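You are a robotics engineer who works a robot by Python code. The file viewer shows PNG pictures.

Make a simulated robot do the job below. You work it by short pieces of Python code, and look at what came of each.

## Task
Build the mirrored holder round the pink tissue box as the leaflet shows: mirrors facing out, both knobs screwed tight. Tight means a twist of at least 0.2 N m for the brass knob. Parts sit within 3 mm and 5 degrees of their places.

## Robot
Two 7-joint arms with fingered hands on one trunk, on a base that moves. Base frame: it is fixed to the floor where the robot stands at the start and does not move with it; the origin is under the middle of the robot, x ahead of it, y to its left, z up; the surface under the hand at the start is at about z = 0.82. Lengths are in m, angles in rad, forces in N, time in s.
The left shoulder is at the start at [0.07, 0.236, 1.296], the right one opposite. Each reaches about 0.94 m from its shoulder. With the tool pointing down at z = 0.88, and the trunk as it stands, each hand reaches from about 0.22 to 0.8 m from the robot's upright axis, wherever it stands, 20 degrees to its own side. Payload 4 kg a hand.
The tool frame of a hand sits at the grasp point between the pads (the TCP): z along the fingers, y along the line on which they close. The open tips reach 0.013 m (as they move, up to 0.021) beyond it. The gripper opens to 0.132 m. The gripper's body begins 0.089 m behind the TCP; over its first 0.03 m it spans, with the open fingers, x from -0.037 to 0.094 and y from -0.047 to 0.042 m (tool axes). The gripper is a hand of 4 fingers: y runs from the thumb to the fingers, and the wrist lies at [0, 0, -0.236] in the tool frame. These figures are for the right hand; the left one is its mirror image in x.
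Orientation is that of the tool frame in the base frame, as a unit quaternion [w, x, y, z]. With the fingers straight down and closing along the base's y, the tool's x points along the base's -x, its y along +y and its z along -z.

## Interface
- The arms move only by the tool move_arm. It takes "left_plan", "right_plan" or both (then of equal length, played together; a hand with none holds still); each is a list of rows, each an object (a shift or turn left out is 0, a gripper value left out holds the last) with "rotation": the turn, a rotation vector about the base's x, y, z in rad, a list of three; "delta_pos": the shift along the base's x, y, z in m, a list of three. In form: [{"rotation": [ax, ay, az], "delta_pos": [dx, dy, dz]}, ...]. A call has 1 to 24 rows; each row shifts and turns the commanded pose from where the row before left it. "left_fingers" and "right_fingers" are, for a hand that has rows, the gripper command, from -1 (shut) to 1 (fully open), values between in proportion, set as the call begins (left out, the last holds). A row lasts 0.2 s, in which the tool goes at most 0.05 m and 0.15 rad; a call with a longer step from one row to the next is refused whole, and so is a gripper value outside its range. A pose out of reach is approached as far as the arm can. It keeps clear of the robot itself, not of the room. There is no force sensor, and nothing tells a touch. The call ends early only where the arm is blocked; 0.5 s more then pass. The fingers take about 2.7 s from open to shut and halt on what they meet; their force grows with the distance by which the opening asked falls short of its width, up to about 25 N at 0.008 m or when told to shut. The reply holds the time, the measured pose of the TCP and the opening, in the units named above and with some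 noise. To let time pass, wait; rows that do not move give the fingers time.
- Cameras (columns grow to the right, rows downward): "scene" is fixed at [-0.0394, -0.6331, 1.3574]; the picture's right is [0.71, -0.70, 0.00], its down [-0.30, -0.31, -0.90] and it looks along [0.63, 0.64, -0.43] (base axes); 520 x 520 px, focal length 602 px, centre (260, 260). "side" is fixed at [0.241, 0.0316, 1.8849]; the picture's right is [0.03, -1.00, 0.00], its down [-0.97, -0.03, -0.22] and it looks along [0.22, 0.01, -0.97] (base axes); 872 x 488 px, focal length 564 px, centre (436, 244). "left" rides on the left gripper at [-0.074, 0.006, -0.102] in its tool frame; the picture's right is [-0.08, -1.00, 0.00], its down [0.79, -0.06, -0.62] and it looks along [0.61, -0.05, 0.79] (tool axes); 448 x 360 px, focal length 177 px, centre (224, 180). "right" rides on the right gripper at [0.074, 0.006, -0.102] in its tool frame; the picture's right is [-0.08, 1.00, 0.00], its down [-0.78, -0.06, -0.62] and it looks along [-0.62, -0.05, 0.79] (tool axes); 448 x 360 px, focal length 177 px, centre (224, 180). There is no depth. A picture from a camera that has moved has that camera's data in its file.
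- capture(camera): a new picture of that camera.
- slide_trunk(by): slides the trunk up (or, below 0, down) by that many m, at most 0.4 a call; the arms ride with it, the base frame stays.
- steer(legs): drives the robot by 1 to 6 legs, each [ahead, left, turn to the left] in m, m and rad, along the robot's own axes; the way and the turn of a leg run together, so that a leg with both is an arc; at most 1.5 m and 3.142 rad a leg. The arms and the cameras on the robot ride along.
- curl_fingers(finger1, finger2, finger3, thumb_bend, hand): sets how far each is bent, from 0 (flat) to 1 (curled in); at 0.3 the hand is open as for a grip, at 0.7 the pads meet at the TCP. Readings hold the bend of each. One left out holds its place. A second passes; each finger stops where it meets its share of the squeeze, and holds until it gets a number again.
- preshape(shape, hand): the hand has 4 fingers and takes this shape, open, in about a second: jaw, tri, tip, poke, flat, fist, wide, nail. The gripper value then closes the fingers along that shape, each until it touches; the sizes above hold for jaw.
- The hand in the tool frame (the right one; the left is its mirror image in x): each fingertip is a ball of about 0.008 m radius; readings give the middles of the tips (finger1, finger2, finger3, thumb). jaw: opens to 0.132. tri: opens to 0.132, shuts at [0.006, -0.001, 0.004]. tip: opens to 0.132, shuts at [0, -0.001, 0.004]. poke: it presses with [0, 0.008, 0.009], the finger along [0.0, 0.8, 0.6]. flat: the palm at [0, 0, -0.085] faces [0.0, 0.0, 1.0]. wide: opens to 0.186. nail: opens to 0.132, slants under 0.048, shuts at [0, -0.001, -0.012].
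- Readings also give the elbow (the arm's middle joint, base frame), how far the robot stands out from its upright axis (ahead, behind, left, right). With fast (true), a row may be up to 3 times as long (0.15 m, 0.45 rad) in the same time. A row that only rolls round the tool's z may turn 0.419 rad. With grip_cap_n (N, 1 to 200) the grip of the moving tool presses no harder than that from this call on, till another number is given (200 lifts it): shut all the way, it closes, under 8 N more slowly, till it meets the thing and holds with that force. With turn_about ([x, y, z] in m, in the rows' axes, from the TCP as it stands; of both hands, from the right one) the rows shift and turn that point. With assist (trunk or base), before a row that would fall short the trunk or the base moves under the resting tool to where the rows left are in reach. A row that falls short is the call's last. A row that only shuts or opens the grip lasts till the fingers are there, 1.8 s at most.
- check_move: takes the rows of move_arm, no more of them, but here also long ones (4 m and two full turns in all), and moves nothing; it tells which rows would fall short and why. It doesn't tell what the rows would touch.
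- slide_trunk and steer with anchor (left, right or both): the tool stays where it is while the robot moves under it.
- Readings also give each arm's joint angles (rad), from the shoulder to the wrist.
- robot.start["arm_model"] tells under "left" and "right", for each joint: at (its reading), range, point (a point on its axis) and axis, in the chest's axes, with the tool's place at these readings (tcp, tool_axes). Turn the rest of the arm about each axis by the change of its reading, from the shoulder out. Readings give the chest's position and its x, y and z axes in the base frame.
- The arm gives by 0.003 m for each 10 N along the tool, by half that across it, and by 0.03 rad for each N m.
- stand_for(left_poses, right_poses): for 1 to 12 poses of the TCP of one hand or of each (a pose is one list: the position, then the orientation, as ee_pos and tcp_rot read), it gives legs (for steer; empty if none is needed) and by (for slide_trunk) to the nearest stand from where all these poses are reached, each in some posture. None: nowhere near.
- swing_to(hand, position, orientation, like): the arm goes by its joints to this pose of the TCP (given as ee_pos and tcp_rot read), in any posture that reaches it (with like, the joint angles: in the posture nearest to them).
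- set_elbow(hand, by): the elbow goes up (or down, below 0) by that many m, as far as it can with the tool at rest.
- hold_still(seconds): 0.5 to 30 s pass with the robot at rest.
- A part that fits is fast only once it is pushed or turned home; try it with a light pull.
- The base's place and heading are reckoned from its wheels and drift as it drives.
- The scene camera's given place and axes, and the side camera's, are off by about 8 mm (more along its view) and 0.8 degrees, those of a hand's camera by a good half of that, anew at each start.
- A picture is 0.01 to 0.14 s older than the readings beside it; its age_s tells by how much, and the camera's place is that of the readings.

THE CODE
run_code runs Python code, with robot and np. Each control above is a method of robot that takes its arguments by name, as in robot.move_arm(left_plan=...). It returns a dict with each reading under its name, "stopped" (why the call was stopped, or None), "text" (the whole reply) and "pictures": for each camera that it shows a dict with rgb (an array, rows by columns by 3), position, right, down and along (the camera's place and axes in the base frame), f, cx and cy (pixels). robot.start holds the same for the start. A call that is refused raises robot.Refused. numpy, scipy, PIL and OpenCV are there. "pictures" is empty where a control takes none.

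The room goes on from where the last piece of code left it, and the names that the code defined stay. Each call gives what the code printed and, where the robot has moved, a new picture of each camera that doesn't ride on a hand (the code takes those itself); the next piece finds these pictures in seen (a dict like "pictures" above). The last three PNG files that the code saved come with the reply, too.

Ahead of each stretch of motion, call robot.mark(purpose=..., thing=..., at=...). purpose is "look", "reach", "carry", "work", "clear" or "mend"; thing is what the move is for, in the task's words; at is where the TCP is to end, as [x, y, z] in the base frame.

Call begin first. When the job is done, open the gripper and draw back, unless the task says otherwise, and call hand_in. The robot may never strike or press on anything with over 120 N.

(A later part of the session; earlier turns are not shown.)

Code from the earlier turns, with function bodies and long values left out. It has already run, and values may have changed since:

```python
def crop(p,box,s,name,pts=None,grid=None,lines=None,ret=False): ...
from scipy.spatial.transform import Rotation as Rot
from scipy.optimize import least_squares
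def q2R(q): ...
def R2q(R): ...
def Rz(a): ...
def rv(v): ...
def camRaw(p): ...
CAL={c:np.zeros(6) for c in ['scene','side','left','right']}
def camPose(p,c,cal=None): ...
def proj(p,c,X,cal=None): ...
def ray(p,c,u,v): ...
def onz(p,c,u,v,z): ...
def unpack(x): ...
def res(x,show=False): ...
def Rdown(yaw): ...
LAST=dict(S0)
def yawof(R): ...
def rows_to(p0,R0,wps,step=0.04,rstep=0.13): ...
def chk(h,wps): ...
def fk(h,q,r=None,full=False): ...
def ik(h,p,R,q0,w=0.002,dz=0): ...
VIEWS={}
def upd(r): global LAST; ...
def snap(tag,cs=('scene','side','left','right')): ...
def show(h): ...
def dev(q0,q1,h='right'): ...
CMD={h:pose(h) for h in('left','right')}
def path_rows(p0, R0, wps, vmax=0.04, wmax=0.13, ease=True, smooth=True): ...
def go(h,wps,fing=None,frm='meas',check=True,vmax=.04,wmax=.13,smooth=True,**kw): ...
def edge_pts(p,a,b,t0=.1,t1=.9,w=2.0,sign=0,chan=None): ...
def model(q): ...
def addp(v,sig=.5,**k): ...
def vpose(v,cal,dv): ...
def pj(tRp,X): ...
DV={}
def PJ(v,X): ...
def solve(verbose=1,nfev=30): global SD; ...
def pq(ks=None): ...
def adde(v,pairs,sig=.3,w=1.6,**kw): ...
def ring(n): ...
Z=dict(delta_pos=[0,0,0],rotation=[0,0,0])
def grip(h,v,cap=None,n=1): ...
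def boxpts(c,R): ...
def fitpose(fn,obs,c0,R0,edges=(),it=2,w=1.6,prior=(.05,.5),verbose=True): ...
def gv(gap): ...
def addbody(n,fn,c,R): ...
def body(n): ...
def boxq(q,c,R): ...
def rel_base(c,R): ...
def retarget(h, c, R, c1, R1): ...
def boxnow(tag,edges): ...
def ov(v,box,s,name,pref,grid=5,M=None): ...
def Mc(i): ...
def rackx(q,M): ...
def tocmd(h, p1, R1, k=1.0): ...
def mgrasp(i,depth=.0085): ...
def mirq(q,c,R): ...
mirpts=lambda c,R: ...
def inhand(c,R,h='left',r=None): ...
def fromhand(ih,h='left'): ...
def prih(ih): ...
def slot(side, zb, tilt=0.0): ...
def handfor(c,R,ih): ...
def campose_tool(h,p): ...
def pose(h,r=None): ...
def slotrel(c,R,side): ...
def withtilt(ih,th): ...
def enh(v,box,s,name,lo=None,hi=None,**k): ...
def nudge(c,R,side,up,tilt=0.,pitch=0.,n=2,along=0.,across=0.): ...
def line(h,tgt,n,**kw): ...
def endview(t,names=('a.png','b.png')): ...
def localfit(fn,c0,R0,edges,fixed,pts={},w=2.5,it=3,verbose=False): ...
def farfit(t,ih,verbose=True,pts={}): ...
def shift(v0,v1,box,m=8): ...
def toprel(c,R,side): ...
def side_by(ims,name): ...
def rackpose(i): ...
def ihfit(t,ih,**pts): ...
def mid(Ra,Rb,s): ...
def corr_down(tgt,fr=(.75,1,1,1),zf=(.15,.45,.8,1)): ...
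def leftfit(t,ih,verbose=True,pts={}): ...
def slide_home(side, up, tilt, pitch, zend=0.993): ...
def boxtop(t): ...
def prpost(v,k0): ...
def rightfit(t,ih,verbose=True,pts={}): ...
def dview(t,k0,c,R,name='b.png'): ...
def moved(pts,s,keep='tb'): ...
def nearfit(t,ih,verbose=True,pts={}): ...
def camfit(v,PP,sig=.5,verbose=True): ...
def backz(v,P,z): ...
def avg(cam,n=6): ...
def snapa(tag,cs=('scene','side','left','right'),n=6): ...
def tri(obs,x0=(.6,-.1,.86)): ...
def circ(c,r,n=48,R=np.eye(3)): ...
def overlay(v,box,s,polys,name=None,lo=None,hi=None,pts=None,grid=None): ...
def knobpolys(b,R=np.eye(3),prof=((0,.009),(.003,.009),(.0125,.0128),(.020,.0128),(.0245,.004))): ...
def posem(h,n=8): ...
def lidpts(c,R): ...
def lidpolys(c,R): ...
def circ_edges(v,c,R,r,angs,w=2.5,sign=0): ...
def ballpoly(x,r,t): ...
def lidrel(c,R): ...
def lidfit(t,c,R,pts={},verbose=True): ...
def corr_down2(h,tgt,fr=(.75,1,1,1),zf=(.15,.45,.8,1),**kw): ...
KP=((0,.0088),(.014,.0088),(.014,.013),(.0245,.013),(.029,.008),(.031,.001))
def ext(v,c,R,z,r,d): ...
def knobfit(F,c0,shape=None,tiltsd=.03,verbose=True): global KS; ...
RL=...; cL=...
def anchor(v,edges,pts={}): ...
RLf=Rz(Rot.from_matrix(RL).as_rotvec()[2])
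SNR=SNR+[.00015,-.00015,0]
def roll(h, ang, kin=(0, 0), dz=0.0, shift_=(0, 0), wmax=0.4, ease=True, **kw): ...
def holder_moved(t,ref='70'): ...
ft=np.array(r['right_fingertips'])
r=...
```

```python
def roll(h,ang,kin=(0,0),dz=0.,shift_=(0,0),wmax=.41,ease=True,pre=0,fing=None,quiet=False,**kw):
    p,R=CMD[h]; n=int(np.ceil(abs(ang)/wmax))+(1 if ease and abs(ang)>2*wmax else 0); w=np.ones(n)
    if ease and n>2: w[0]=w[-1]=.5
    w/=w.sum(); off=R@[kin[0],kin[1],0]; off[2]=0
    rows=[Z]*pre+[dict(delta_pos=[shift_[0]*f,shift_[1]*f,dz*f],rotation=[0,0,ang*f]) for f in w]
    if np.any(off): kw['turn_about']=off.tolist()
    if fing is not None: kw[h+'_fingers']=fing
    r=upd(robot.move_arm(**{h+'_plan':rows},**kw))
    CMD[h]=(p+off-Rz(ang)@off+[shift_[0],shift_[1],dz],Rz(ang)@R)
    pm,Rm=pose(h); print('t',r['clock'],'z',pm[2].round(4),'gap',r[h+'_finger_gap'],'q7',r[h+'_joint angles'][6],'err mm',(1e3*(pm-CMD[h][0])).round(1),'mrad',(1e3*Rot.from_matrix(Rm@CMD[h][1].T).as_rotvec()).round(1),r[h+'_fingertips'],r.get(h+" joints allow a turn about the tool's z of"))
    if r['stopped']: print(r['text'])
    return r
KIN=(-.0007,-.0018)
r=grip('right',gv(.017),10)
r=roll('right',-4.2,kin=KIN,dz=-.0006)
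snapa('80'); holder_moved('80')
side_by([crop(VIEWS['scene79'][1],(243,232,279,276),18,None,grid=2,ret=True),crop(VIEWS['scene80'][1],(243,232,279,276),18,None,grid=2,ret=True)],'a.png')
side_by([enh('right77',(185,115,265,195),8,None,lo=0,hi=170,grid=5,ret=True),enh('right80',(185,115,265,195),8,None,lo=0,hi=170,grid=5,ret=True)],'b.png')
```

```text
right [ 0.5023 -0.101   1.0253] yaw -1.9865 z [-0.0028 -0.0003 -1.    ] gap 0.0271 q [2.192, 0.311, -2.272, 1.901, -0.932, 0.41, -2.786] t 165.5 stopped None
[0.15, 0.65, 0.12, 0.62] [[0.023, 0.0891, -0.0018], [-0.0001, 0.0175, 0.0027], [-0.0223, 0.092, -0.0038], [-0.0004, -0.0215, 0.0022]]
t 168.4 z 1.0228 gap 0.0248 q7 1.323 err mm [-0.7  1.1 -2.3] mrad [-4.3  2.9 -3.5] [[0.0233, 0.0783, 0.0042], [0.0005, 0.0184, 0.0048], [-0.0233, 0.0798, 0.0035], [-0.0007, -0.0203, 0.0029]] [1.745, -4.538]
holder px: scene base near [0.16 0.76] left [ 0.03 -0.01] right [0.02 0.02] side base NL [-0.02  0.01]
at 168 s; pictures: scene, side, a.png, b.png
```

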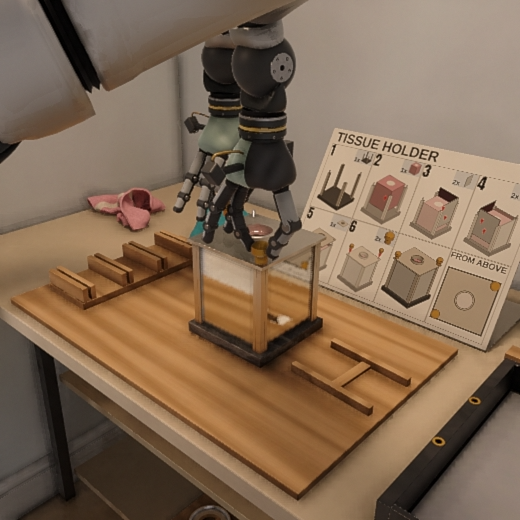

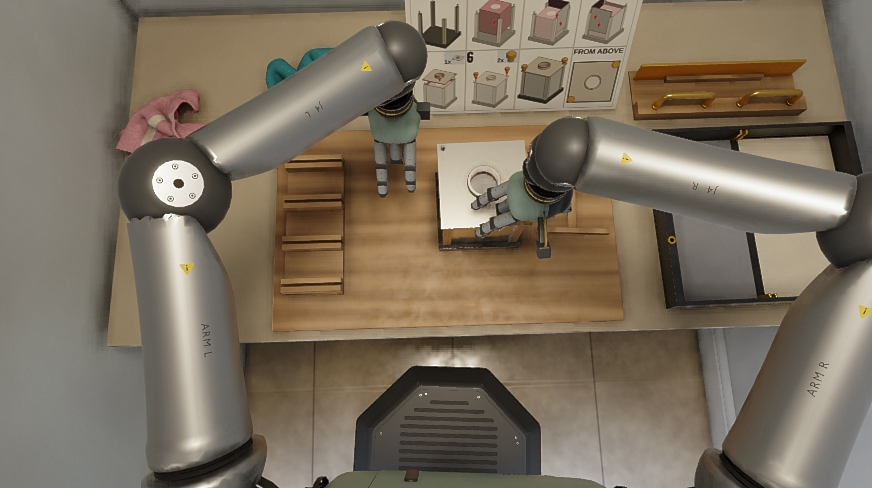

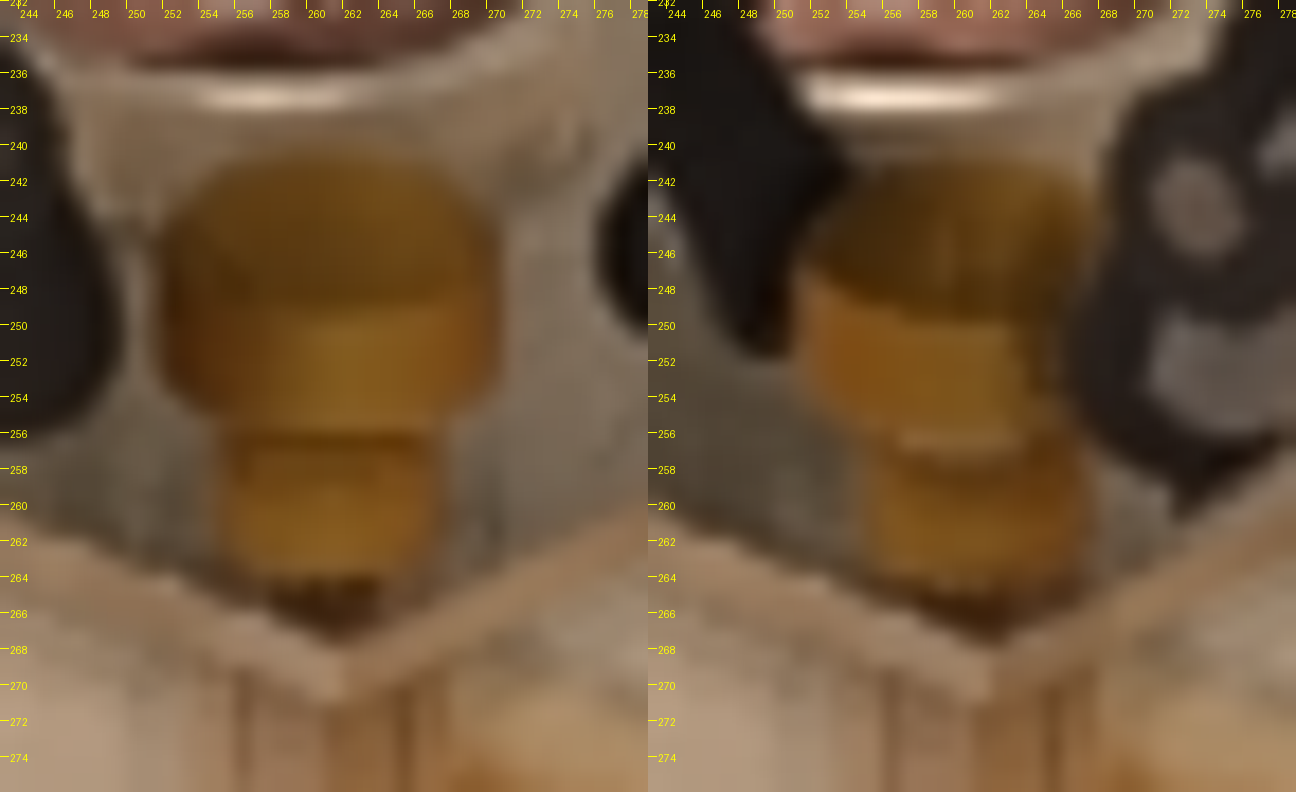

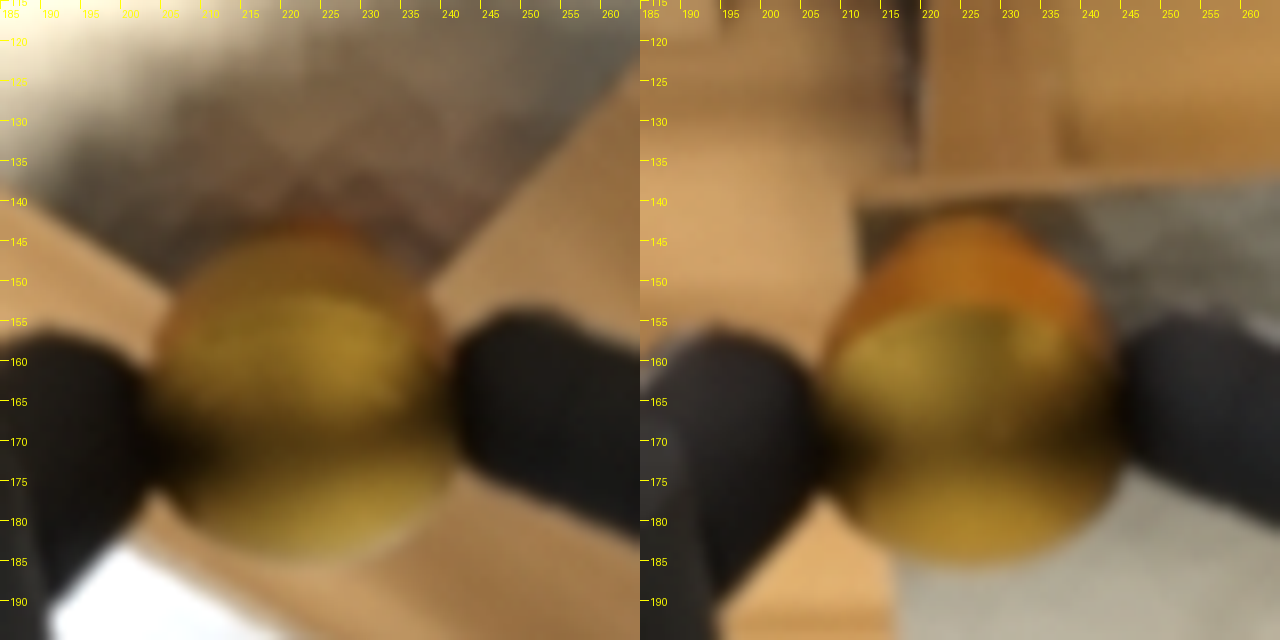

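```python
def kview(t,ref,box=(243,232,279,276),h='right'):
    snapa(t,('scene','side',h)); holder_moved(t)
    side_by([crop(VIEWS['scene'+ref][1],box,16,None,grid=2,ret=True),crop(VIEWS['scene'+t][1],box,16,None,grid=2,ret=True)],'a.png')
    side_by([enh(h+ref,(185,115,265,195),7,None,lo=0,hi=170,grid=5,ret=True),enh(h+t,(185,115,265,195),7,None,lo=0,hi=170,grid=5,ret=True)],'b.png')
ysh=(Rz(4.2)@CMD['right'][1])@[0,-.001,0]
r=grip('right',gv(.035))
r=roll('right',4.2,kin=KIN,shift_=ysh[:2],dz=-.0002)
KIN=(-.0007,-.0008)
snapa('81',('scene','right'))
r=grip('right',gv(.017),10)
r=roll('right',-4.2,kin=KIN,dz=-.0008)
kview('82','80')
side_by([crop(VIEWS['scene81'][1],(243,232,279,276),16,None,grid=2,ret=True),enh('right81',(185,115,265,195),8,None,lo=0,hi=170,grid=5,ret=True)],'c.png')
```

```text
right [ 0.4977 -0.1014  1.0229] yaw 0.1031 z [-0.0027  0.0004 -1.    ] gap 0.0348 q [1.983, 0.419, -1.981, 1.871, -1.239, 0.288, 1.319] t 169.9 stopped None
[0.08, 0.6, 0.09, 0.6] [[0.0236, 0.0958, -0.0067], [0.0009, 0.0253, 0.0051], [-0.0236, 0.0948, -0.0057], [0.0004, -0.026, 0.0037]]
t 172.8 z 1.024 gap 0.0353 q7 -2.775 err mm [ 0.4  0.5 -0.9] mrad [-0.2  8.2  2.9] [[0.0228, 0.1026, -0.0128], [0.0009, 0.0253, 0.0051], [-0.0234, 0.1017, -0.0123], [-0.0001, -0.0266, 0.0029]] [5.934, -0.349]
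right [ 0.5001 -0.1028  1.0231] yaw -1.9858 z [-0.0054 -0.0016 -1.    ] gap 0.0235 q [2.217, 0.291, -2.307, 1.908, -0.89, 0.421, -2.77] t 174.3 stopped None
[0.11, 0.65, 0.1, 0.62] [[0.0227, 0.0928, -0.0048], [0.0006, 0.018, 0.0042], [-0.0234, 0.0939, -0.0056], [0.0003, -0.0218, 0.0039]]
t 177.3 z 1.0245 gap 0.0236 q7 1.325 err mm [-0.2  2.4  0.4] mrad [-1.3  1.6 -1.8] [[0.0229, 0.0782, 0.0022], [-0.0003, 0.0184, 0.0047], [-0.023, 0.0816, 0.0027], [0.0004, -0.0207, 0.0024]] [1.745, -4.538]
holder px: scene base near [0.19 0.74] left [-0.   -0.02] right [0.03 0.02] side base NL [-0.03  0.01]
at 177 s; pictures: scene, side, a.png, b.png, c.png
```

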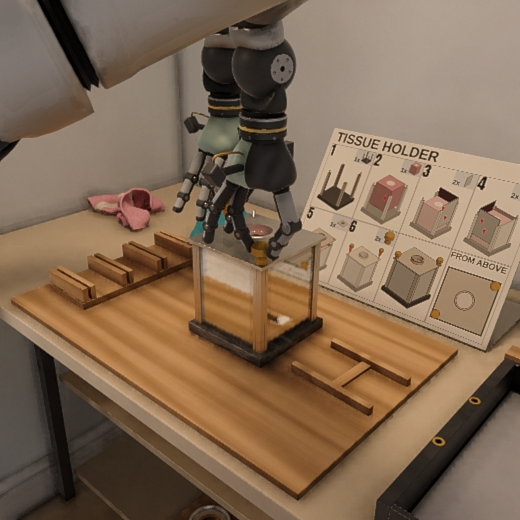

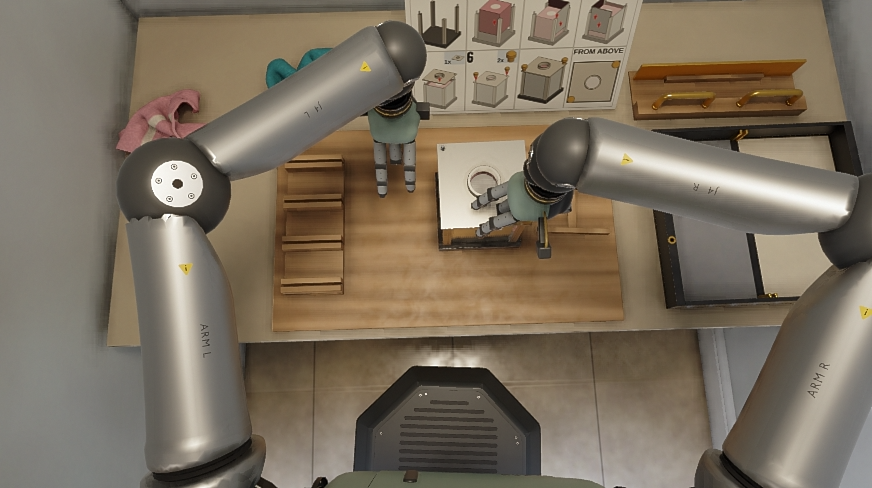

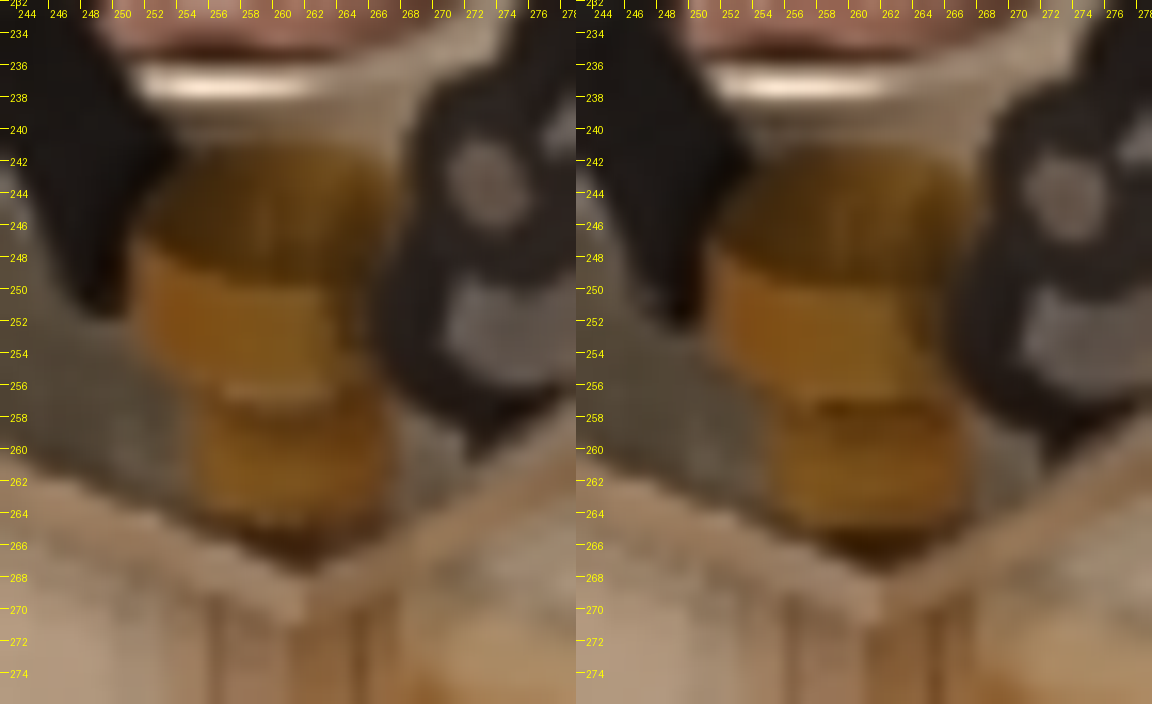

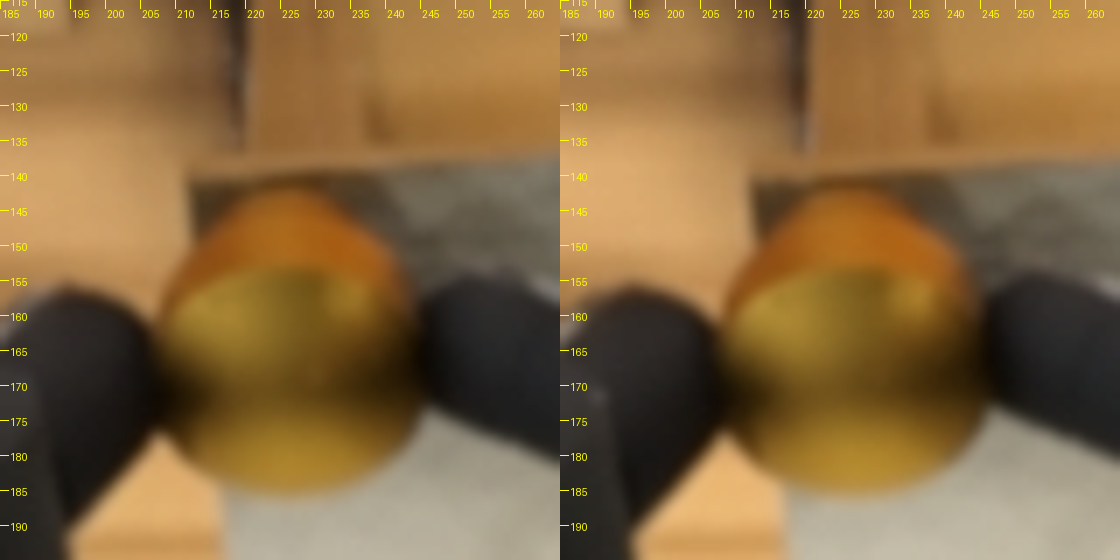

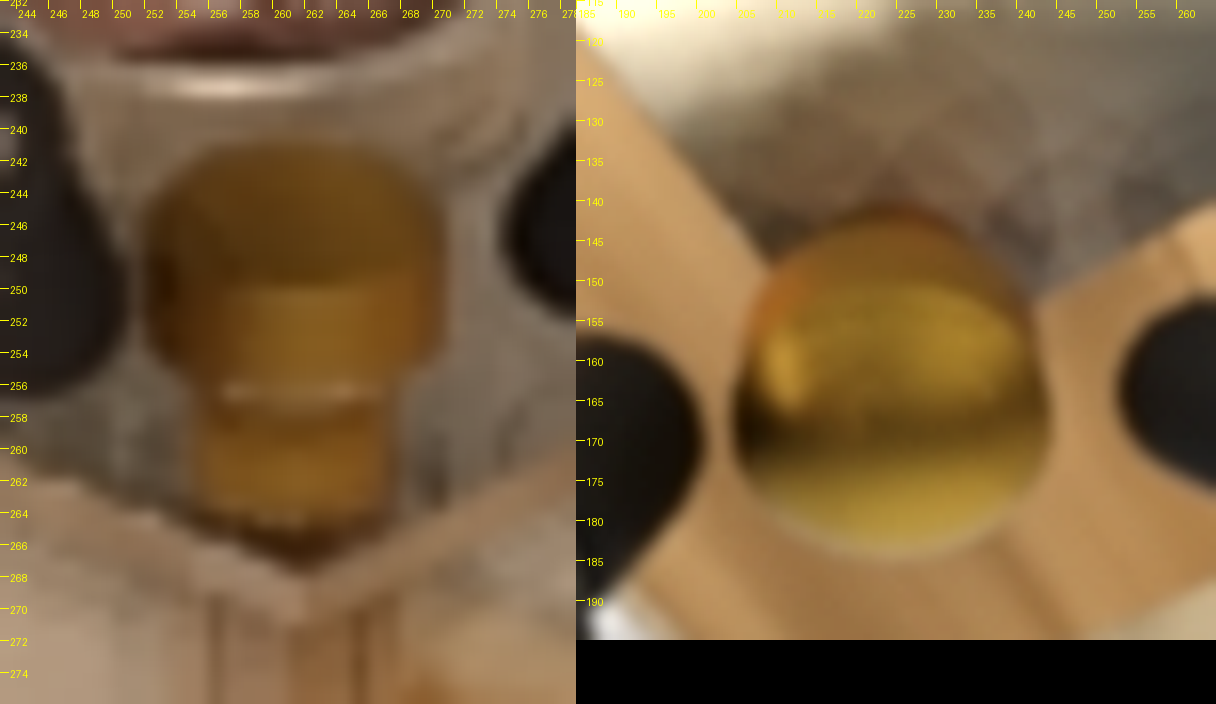

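```python
def cycle(h,ang,kin,dz=-.00065,cap=10,back=None):
    r=roll(h,back or ang,kin=kin,pre=2,fing=gv(.036))
    r=roll(h,-ang,kin=kin,dz=dz,pre=4,fing=gv(.017),grip_cap_n=cap)
    return r
r=cycle('right',4.2,KIN)
kview('83','82')
print(shift('scene82','scene83',(250,239,264,266)),shift('scene80','scene82',(250,239,264,266)))
```

```text
t 181.4 z 1.0223 gap 0.0362 q7 -2.777 err mm [ 1.7  0.8 -1.7] mrad [3.6 4.8 5.3] [[0.0229, 0.1022, -0.0118], [-0.0004, 0.0262, 0.005], [-0.0237, 0.101, -0.0106], [0.0004, -0.0274, 0.003]] [5.934, -0.349]
t 185.9 z 1.0218 gap 0.0237 q7 1.321 err mm [-1.   1.5 -1.6] mrad [ 0.2  2.6 -7.3] [[0.023, 0.0773, 0.0038], [0.0, 0.019, 0.0049], [-0.0224, 0.087, -0.0003], [0.0001, -0.0206, 0.0024]] [1.745, -4.538]
holder px: scene base near [0.24 0.76] left [ 0.04 -0.01] right [0.03 0.03] side base NL [-0.01 -0.  ]
[-0.0486  0.3449] [0.0213 0.1916]
at 186 s; pictures: scene, side, a.png, b.png
```

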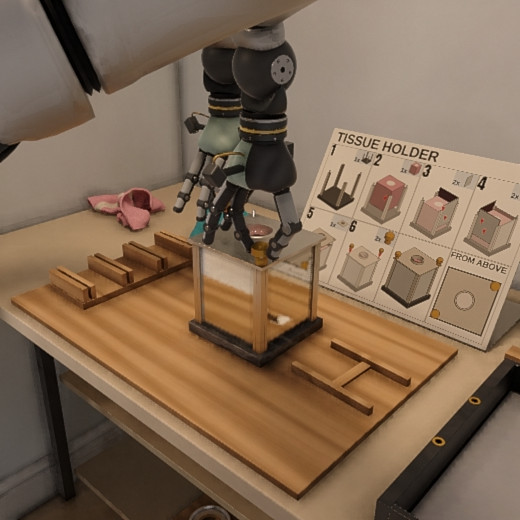

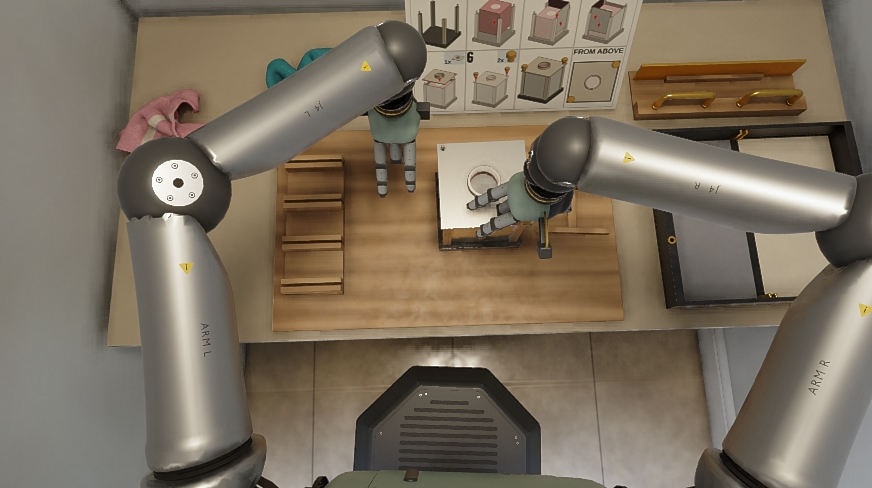

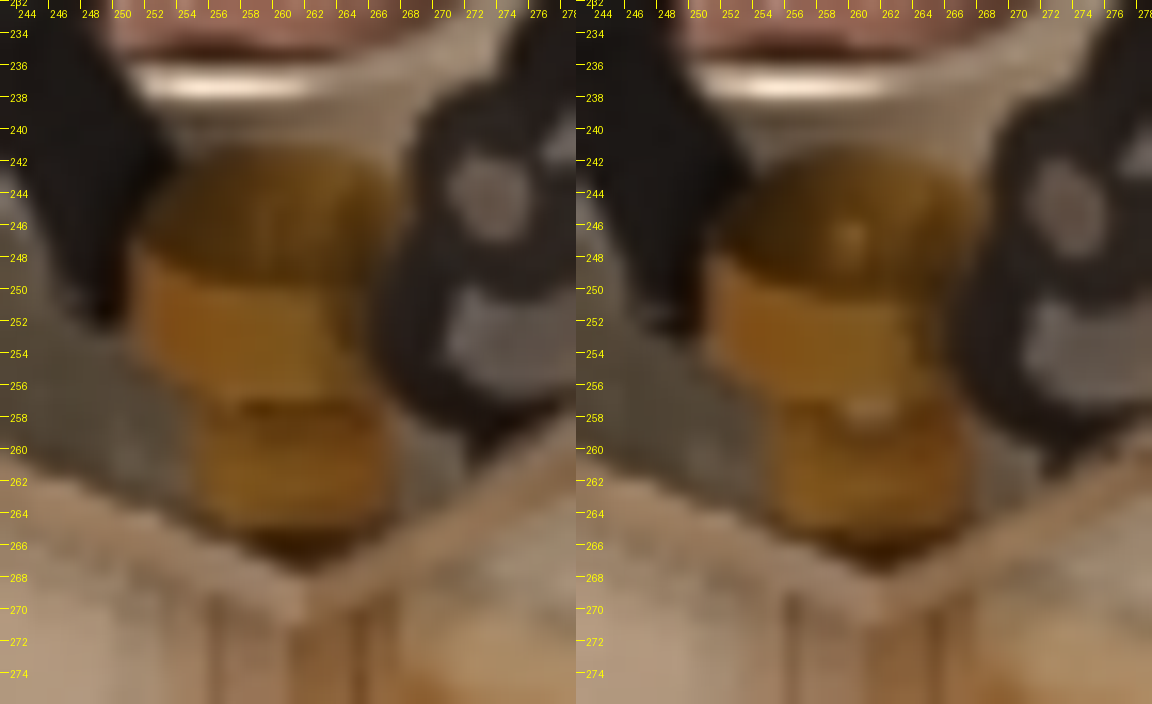

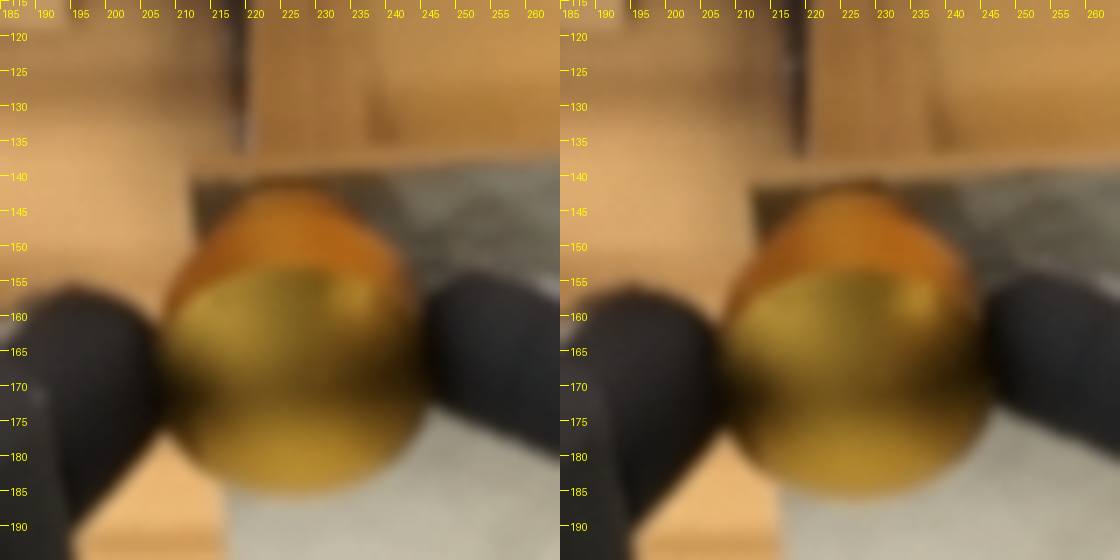

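```python
def rim_pts(v,c,z,r,a0,a1,n=7,w=2.):
    out=[]
    for a in np.linspace(a0,a1,n):
        A,B=PJ(v,[c+[r*np.cos(a-.12),r*np.sin(a-.12),z],c+[r*np.cos(a+.12),r*np.sin(a+.12),z]])
        P=edge_pts(VIEWS[v][1],A,B,.1,.9,w=w)
        if len(P): out.append(P.mean(0))
    return np.array(out)
def kheight(v,S,z0,edges):
    import io,contextlib
    with contextlib.redirect_stdout(io.StringIO()): anchor(v,edges)
    t,_,_=vpose(v,CAL,DV); a=np.arctan2(t[1]-S[1],t[0]-S[0]); out=[]
    for nm,z,r,aa in(('near rim',.0244,.0129,a),('far rim',.0244,.0129,a+np.pi),('foot',0,.0087,a)):
        c=np.array([S[0],S[1],z0]); P=rim_pts(v,c,z,r,aa-.5,aa+.5)
        if not len(P): out.append(np.nan); continue
        f=lambda dz:np.hypot(*(backz(v,P,z0+z+dz[0])[:,:2]-S[:2]).T)-r
        out.append(1e3*(z0+least_squares(f,[0.],x_scale=.01,loss='soft_l1',f_scale=.0003).x[0]-cL[2]))
    print(v,'gap mm by near rim, far rim, foot',np.round(out,2)); return out
EN=['LtNR LtNL .55 .9','LtNR LtFR .02 .25']
for t in('80','82','83'): kheight('right'+t,SNR,1.0005,['LtNR LtNL .3 .45','LtNR LtNL .012 .06','LtNR LtFR .02 .08'])
overlay('right83',(100,60,400,330),4,lidpolys(cL,RLf)+knobpolys([SNR[0],SNR[1],1.0005],prof=KP),'a.png',grid=20)
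```

```text
right80 gap mm by near rim, far rim, foot [0.77 1.19 1.26]
right82 gap mm by near rim, far rim, foot [0.58 1.61 0.96]
right83 gap mm by near rim, far rim, foot [  nan -0.02 -0.17]
at 186 s; pictures: a.png
```

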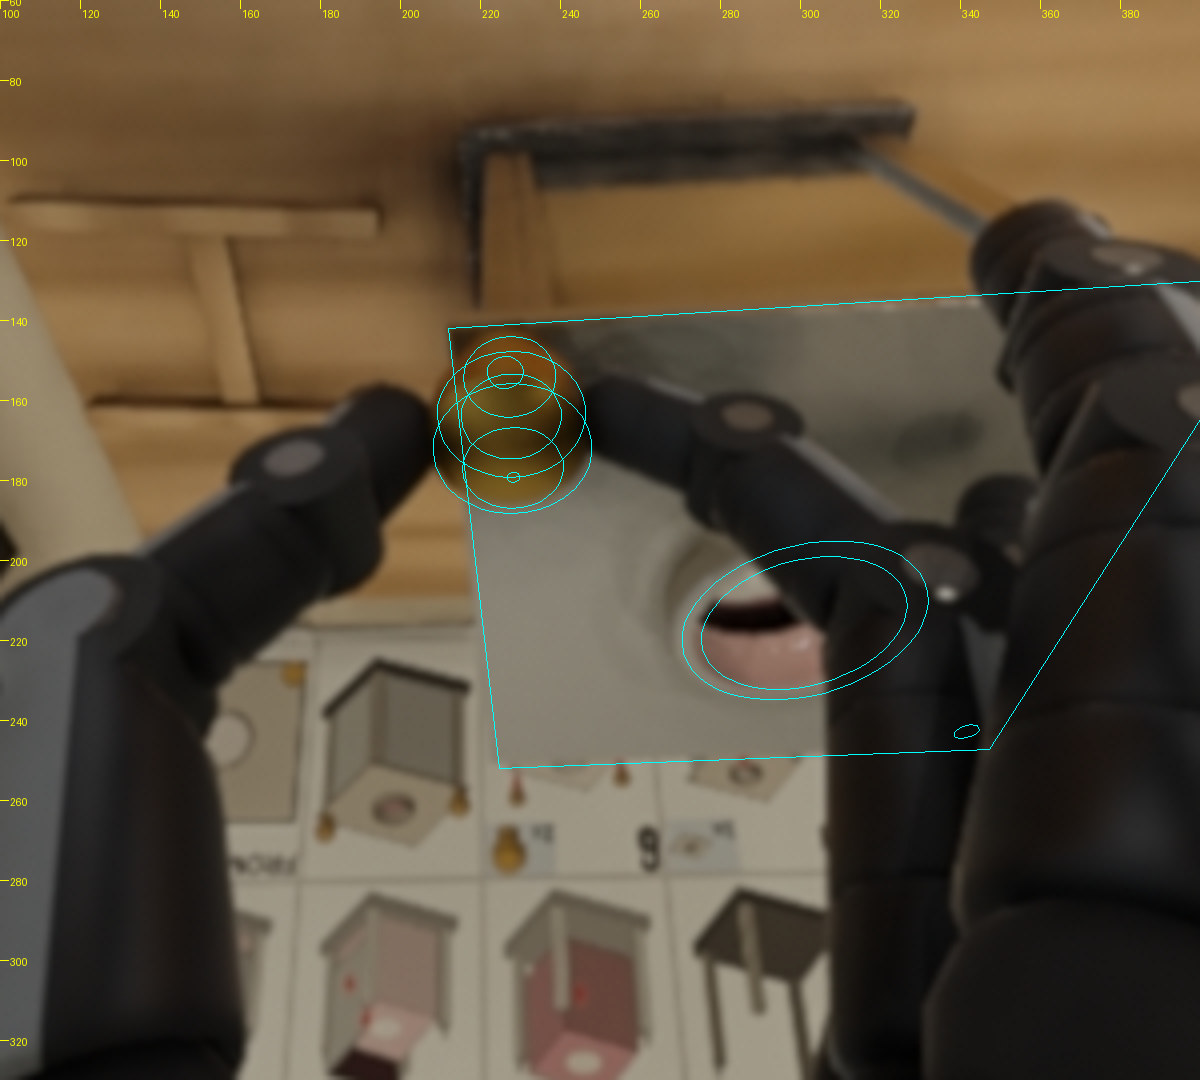

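```python
import io,contextlib
EG=['LtNR LtNL .15 .6','LtNR LtNL .01 .05','LtNR LtFR .015 .06','LtNR LtFR .3 .9','LtFR LtFL .05 .6','atNR atNL .1 .9','abNR abNL .1 .9']
def trueyaw(v,edges,quiet=True):
    with contextlib.redirect_stdout(io.StringIO() if quiet else __import__('sys').stdout): anchor(v,edges)
    h=VIEWS[v][0]; pv,Rv=campose_tool(h,VIEWS[v][1]); R=rv(DV[v][3:])@Rv
    return yawof(R),yawof(Rv),VIEWS[v][2][h+'_joint angles'][6]
for t in('80','82','83'): print(t,np.round(trueyaw('right'+t,EG,quiet=False),4))
print('cmd',yawof(CMD['right'][1]))
print(ext('scene83',np.array([SNR[0],SNR[1],.999]),np.eye(3),0,.0087,'b'),PJ('scene83',lidpts(cL,RL)['LtNR']))
```

```text
right80 dv [-0.0009 -0.0009  0.0007  0.0018 -0.0015 -0.0017] [-0.   0.1  0.3 -0.3 -0.3 -0.4  0.6  0.6 -0.5 -0.5  0.3  0.4  0.2 -0.4 -0.   0.9  0.1 -0.3 -0.1 -0.1  0.4 -0.5]
80 [0.0948 0.0964 1.323 ]
right82 dv [-0.0016 -0.0015 -0.0013  0.0012 -0.0044 -0.0028] [-0.   0.2  0.3 -0.2 -0.2 -0.3  0.5  0.6 -0.5 -0.5  0.2  0.4  0.3 -0.2  0.2  0.9  0.3 -0.3  0.  -0.1  0.5 -1.3 -0.7 -0.5]
82 [0.0954 0.0981 1.325 ]
right83 dv [-0.0012 -0.0004  0.0001  0.0002 -0.0024  0.0035] [-0.2  0.1  0.6 -0.2 -0.1  0.2  0.1  0.  -1.1 -1.2  0.3  0.5  0.6 -0.4  0.1  0.3  0.1 -0.3  0.   0.2  1.  -0.9 -0.5 -0.3]
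83 [0.0962 0.0927 1.321 ]
cmd 0.10000020701111653
266.14140149493255 [[262.0634 268.0503]]
at 186 s; pictures: none, as the robot has not moved
```

```python
def cycle(h,ang,kin,dz=-.0005,cap=10,back=None):
    r=roll(h,back or ang,kin=kin,pre=1,fing=gv(.036))
    r=roll(h,-ang,kin=kin,dz=dz,pre=2,fing=gv(.017),grip_cap_n=cap)
    return r
r=cycle('right',4.2,KIN)
kview('84','83')
print('knob px',shift('scene83','scene84',(250,239,264,266)),'yaw',np.round(trueyaw('right84',EG),4),'cmd',yawof(CMD['right'][1]))
```

```text
t 189.9 z 1.0214 gap 0.0371 q7 -2.787 err mm [ 0.   0.9 -2. ] mrad [0.3 8.1 4.7] [[0.0234, 0.1021, -0.0118], [0.0001, 0.0263, 0.0055], [-0.0221, 0.098, -0.0075], [-0.0003, -0.0272, 0.0029]] [5.934, -0.349]
t 194.0 z 1.021 gap 0.024 q7 1.323 err mm [ 1.3  1.7 -1.9] mrad [-0.7  0.9 -4.1] [[0.0238, 0.0817, 0.0028], [0.0002, 0.0191, 0.0041], [-0.0232, 0.0872, -0.0001], [0.001, -0.0204, 0.0033]] [1.745, -4.538]
holder px: scene base near [0.29 0.78] left [ 0.06 -0.03] right [0.07 0.02] side base NL [0.02 0.01]
knob px [0.0614 0.2545] yaw [0.1138 0.0959 1.323 ] cmd 0.10000020701111649
at 194 s; pictures: scene, side, a.png, b.png
```

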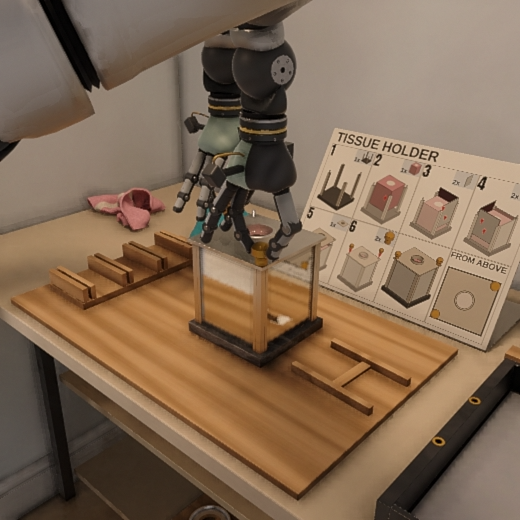

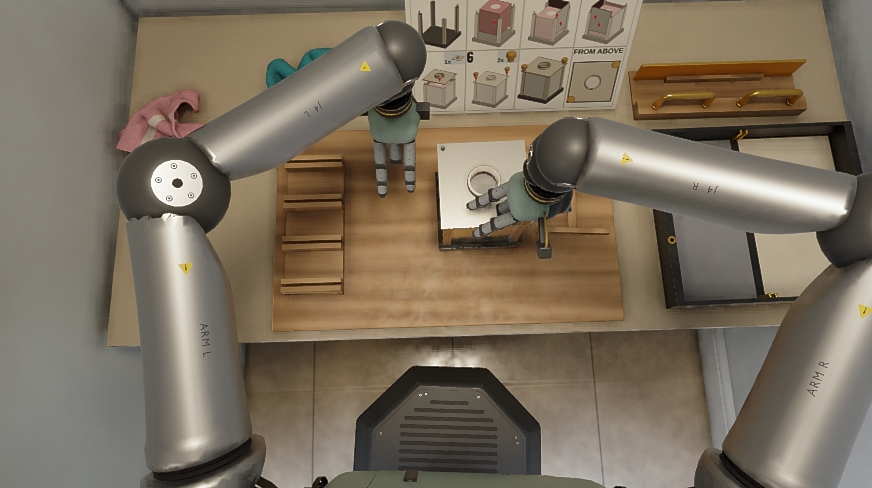

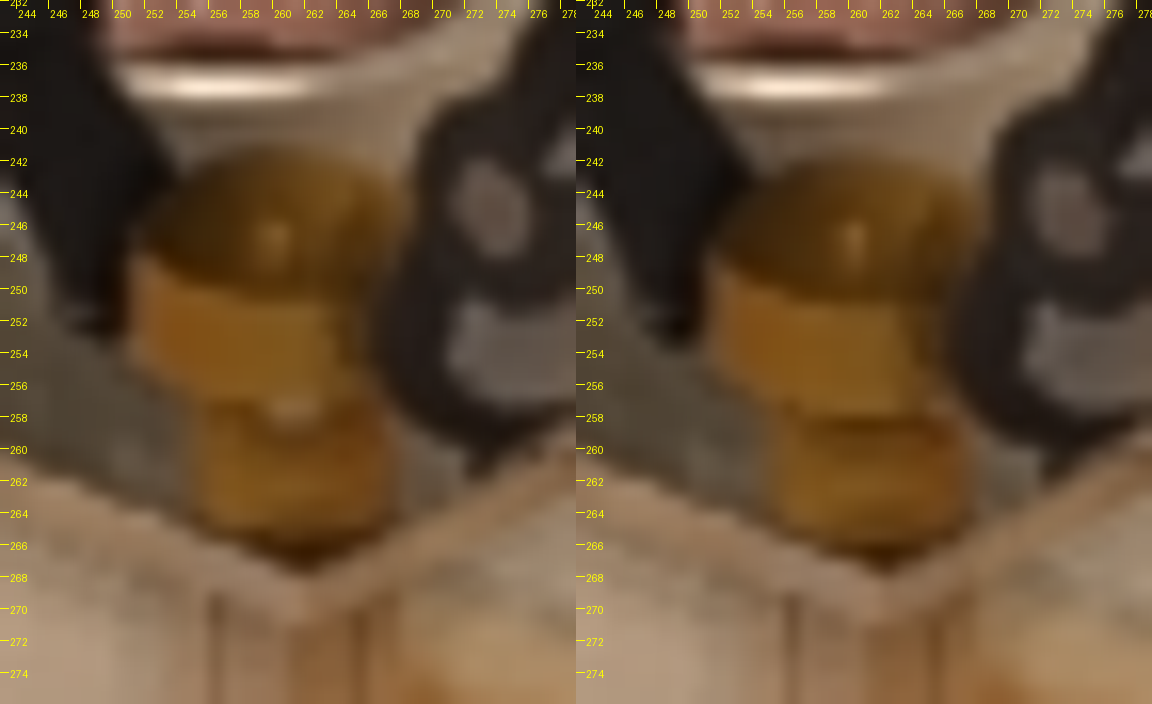

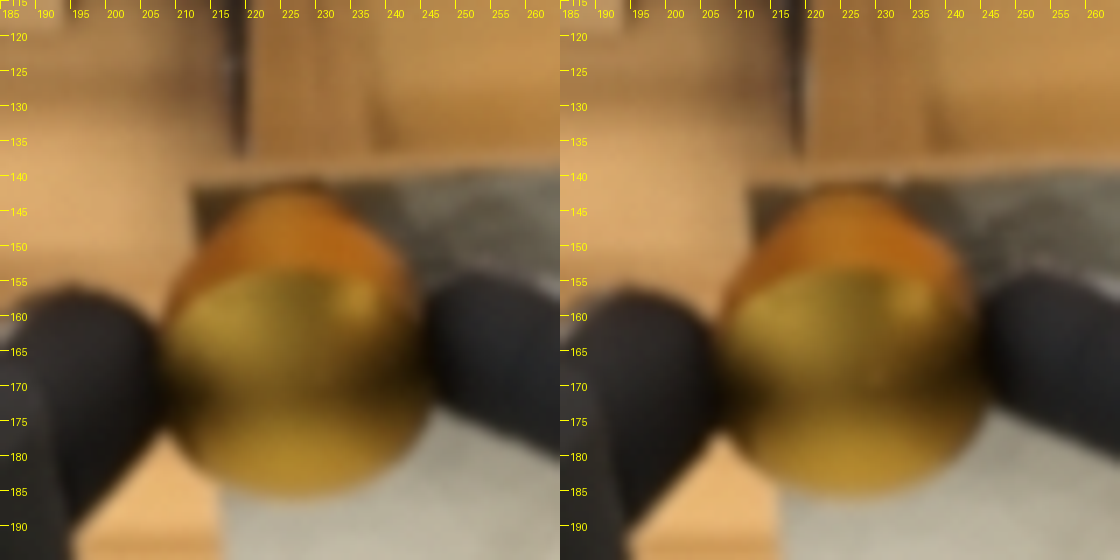

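```python
LP0=np.array([.7938,-.3159,.8264]); LN=np.cross(np.array([.7675,.1026,.8264])-LP0,np.array([.8165,-.2534,.8822])-LP0); LN/=np.linalg.norm(LN)
def backp(v,uv,z):
    if z!='leaf': return backz(v,uv,z)[0]
    t,R,p=vpose(v,CAL,DV); d=R@np.array([(uv[0]-p['cx'])/p['f'],(uv[1]-p['cy'])/p['f'],1]); return t+d*((LP0-t)@LN)/(d@LN)
def gauge(v,ref,PT):
    X=[];U=[]
    for b,z in PT:
        c=np.array([(b[0]+b[2])/2,(b[1]+b[3])/2]); X.append(backp(ref,c,z)); U.append(c+shift(ref,v,b,m=5))
    t,R,p=vpose(ref,CAL,DV); U=np.array(U)
    f=lambda x:np.r_[((pj((t+x[:3],rv(x[3:])@R,p),X)-U)/.1).ravel(),x[:3]/.002,x[3:]/.01]
    s=least_squares(f,np.zeros(6),x_scale=.01,loss='soft_l1'); sd=np.sqrt(np.diag(np.linalg.inv(s.jac.T@s.jac)))
    print(v,'vs',ref,'cam shift mm',(1e3*s.x[:3]).round(2),'turn mrad',(1e3*s.x[3:]).round(1),'+-',(1e3*sd[5]).round(1),'max res px',np.abs(f(s.x)[:-6]*.1).max().round(2)); return s.x
PTR=[((140,104,200,126),.848),((120,152,165,168),.848),((208,84,240,108),.852),((305,80,335,102),.852),((178,222,220,268),'leaf'),((222,254,262,284),'leaf'),((178,284,220,318),'leaf'),((225,284,270,318),'leaf'),((266,204,300,238),1.008),((140,228,178,284),'leaf')]
for t in('80','82','84'): gauge('right'+t,'right83',PTR)
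```

```text
right80 vs right83 cam shift mm [0.17 2.57 1.72] turn mrad [ -5.9   2.  -13.7] +- 0.6 max res px 2.39
right82 vs right83 cam shift mm [-0.    1.73  0.93] turn mrad [ -3.2  -1.1 -12.1] +- 0.7 max res px 1.51
right84 vs right83 cam shift mm [ 0.11  0.62 -0.22] turn mrad [-1.   1.1 -2.5] +- 0.4 max res px 0.5
at 194 s; pictures: none, as the robot has not moved
```

```python
for b,z in PTR: print(b,z,[shift('right83','right'+t,b,m=5).round(2).tolist() for t in('80','82','84')])
im=crop(VIEWS['right84'][1],(90,60,400,330),4,'a.png',grid=20,lines=[l for b,z in PTR for l in(((b[0],b[1]),(b[2],b[1])),((b[2],b[1]),(b[2],b[3])),((b[2],b[3]),(b[0],b[3])),((b[0],b[3]),(b[0],b[1])))])
```

```text
(140, 104, 200, 126) 0.848 [[0.69, 0.57], [0.62, 0.24], [-0.1, 0.34]]
(120, 152, 165, 168) 0.848 [[1.59, 0.42], [1.27, 0.22], [0.13, 0.36]]
(208, 84, 240, 108) 0.852 [[-0.01, 0.04], [0.06, -0.72], [-0.07, 0.04]]
(305, 80, 335, 102) 0.852 [[-0.11, -1.35], [0.0, -1.74], [-0.08, -0.06]]
(178, 222, 220, 268) leaf [[1.81, -0.17], [1.58, -0.44], [0.24, 0.31]]
(222, 254, 262, 284) leaf [[1.78, -0.44], [1.57, -0.78], [0.28, 0.34]]
(178, 284, 220, 318) leaf [[2.11, -0.42], [2.0, -0.72], [0.27, 0.39]]
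(225, 284, 270, 318) leaf [[2.0, -0.5], [1.84, -0.89], [0.36, 0.37]]
(266, 204, 300, 238) 1.008 [[-0.32, -1.35], [0.08, -1.15], [-0.06, 0.3]]
(140, 228, 178, 284) leaf [[-0.19, -0.12], [0.45, -0.27], [-0.27, 0.31]]
at 194 s; pictures: a.png
```

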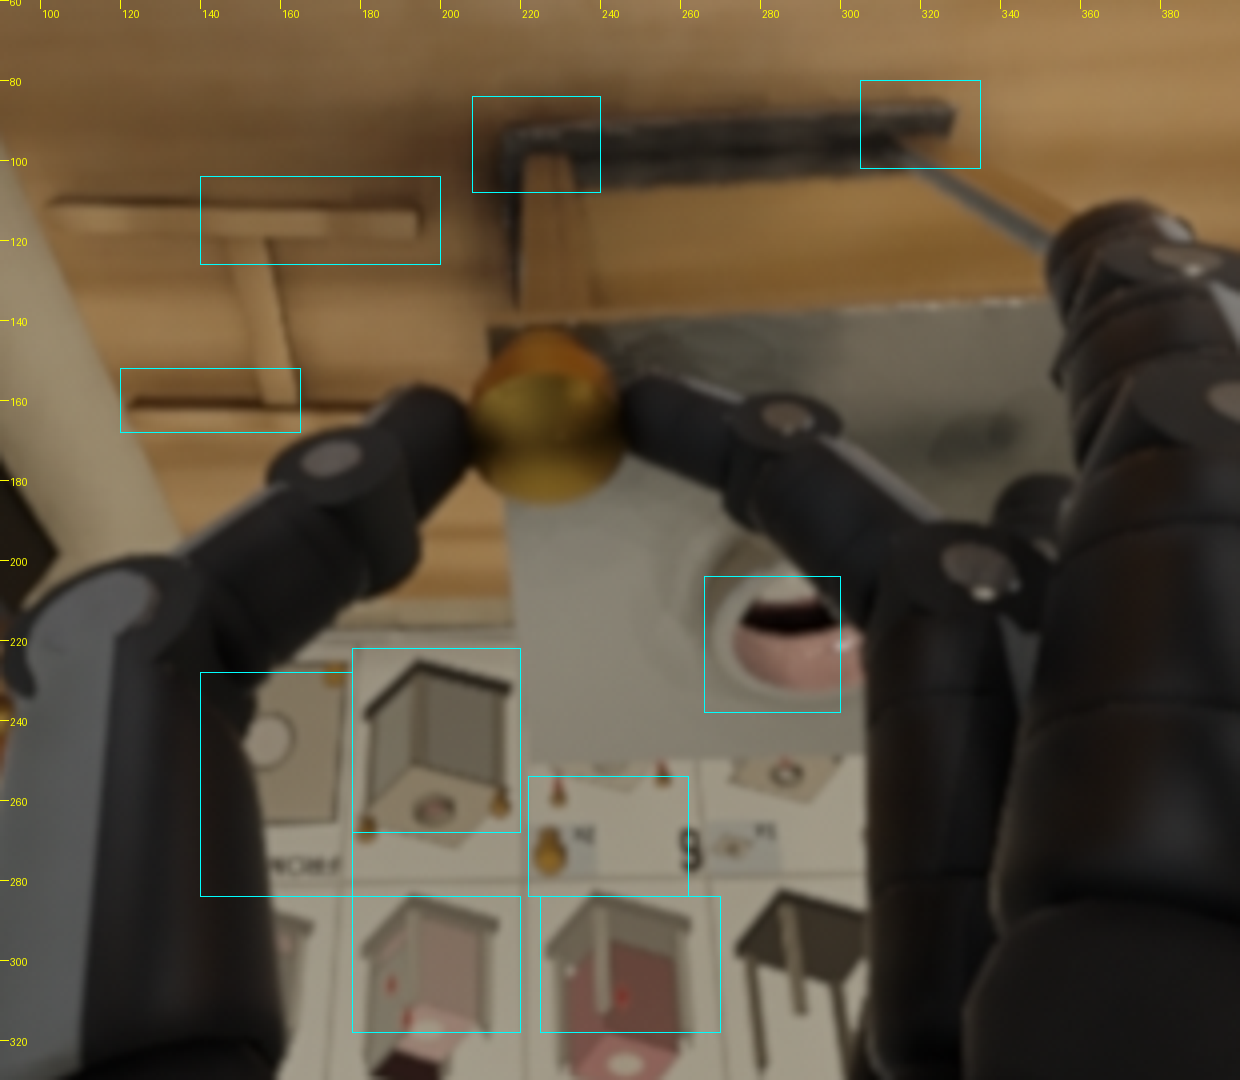

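```python
PTR=[((140,104,200,126),.848),((120,152,165,168),.848),((208,84,240,108),.852),((305,80,335,102),.852),((178,222,216,268),'leaf'),((222,254,262,284),'leaf'),((178,284,220,318),'leaf'),((225,284,270,318),'leaf'),((266,208,296,238),1.008)]
print([VIEWS['right'+t][1].get('age_s') for t in('80','82','83','84')],VIEWS['right84'][1].keys())
for i in range(5):
    rr=robot.capture(camera='right'); p=rr['pictures']['right']; VIEWS['rightx']=('right',p,LAST)
    print(p.get('age_s'),rr['taken'],shift('right83','rightx',(178,284,220,318),m=5).round(2),yawof(campose_tool('right',p)[1]).__round__(4))
for t in('80','82','84'): gauge('right'+t,'right83',PTR)
```

```text
[0.101, 0.125, 0.132, 0.123] dict_keys(['position', 'right', 'down', 'along', 'f', 'cx', 'cy', 'age_s', 'rgb'])
0.123  [0.27 0.39] 0.0959
0.123  [0.27 0.39] 0.0959
0.123  [0.27 0.39] 0.0959
0.123  [0.26 0.39] 0.0959
0.123  [0.27 0.39] 0.0959
right80 vs right83 cam shift mm [0.2 2.4 1.8] turn mrad [ -5.5   2.1 -13.7] +- 0.4 max res px 0.08
right82 vs right83 cam shift mm [0.03 1.33 0.99] turn mrad [ -2.4  -1.  -11.7] +- 0.5 max res px 0.29
right84 vs right83 cam shift mm [ 0.1   0.68 -0.2 ] turn mrad [-1.1  1.1 -2.7] +- 0.4 max res px 0.16
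at 194 s; pictures: none, as the robot has not moved
```

```python
def roll(h,ang,kin=(0,0),dz=0.,shift_=(0,0),wmax=.41,ease=True,pre=0,post=0,fing=None,**kw):
    p,R=CMD[h]; n=int(np.ceil(abs(ang)/wmax))+(1 if ease and abs(ang)>2*wmax else 0); w=np.ones(n)
    if ease and n>2: w[0]=w[-1]=.5
    w/=w.sum(); off=R@[kin[0],kin[1],0]; off[2]=0
    rows=[Z]*pre+[dict(delta_pos=[shift_[0]*f,shift_[1]*f,dz*f],rotation=[0,0,ang*f]) for f in w]+[Z]*post
    if np.any(off): kw['turn_about']=off.tolist()
    if fing is not None: kw[h+'_fingers']=fing
    r=upd(robot.move_arm(**{h+'_plan':rows},**kw))
    CMD[h]=(p+off-Rz(ang)@off+[shift_[0],shift_[1],dz],Rz(ang)@R)
    pm,Rm=pose(h); print('t',r['clock'],'z',pm[2].round(4),'gap',r[h+'_finger_gap'],'q7',r[h+'_joint angles'][6],'err mm',(1e3*(pm-CMD[h][0])).round(1),'mrad',(1e3*Rot.from_matrix(Rm@CMD[h][1].T).as_rotvec()).round(1),'by rot',(1e3*Rot.from_matrix(q2R(r[h+'_tcp_rot'])@CMD[h][1].T).as_rotvec()[2]).round(1),r[h+'_fingertips'])
    if r['stopped']: print(r['text'])
    return r
def cycle(h,ang,kin,dz=-.0005,cap=10,back=None,post=1):
    r=roll(h,back or ang,kin=kin,pre=1,fing=gv(.036))
    r=roll(h,-ang,kin=kin,dz=dz,pre=2,post=post,fing=gv(.017),grip_cap_n=cap)
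    return r
r=cycle('right',4.2,KIN,dz=-.0004)
kview('85','84')
print('knob px',shift('scene84','scene85',(250,239,264,266)),'age',VIEWS['right85'][1]['age_s']); gauge('right85','right83',PTR)
```

```text
t 198.1 z 1.0216 gap 0.0368 q7 -2.782 err mm [ 0.   1.2 -1.3] mrad [-0.6  4.4  2.1] by rot 1.0 [[0.0235, 0.1034, -0.012], [-0.0004, 0.0262, 0.0044], [-0.0228, 0.0995, -0.0092], [0.0001, -0.0269, 0.0027]]
t 202.2 z 1.0215 gap 0.023 q7 1.325 err mm [-0.5  2.4 -1. ] mrad [-2.8  3.8 -1.6] by rot 0.0 [[0.0232, 0.0866, 0.0], [0.0003, 0.0191, 0.0048], [-0.0229, 0.0817, 0.0031], [0.0, -0.0195, 0.0039]]
holder px: scene base near [0.3  0.74] left [ 0.08 -0.02] right [0.07 0.01] side base NL [ 0.01 -0.  ]
knob px [0.0631 0.2508] age 0.115
right85 vs right83 cam shift mm [ 0.32  0.9  -0.44] turn mrad [-2.7  2.7 -8.4] +- 0.4 max res px 0.22
at 202 s; pictures: scene, side, a.png, b.png
```

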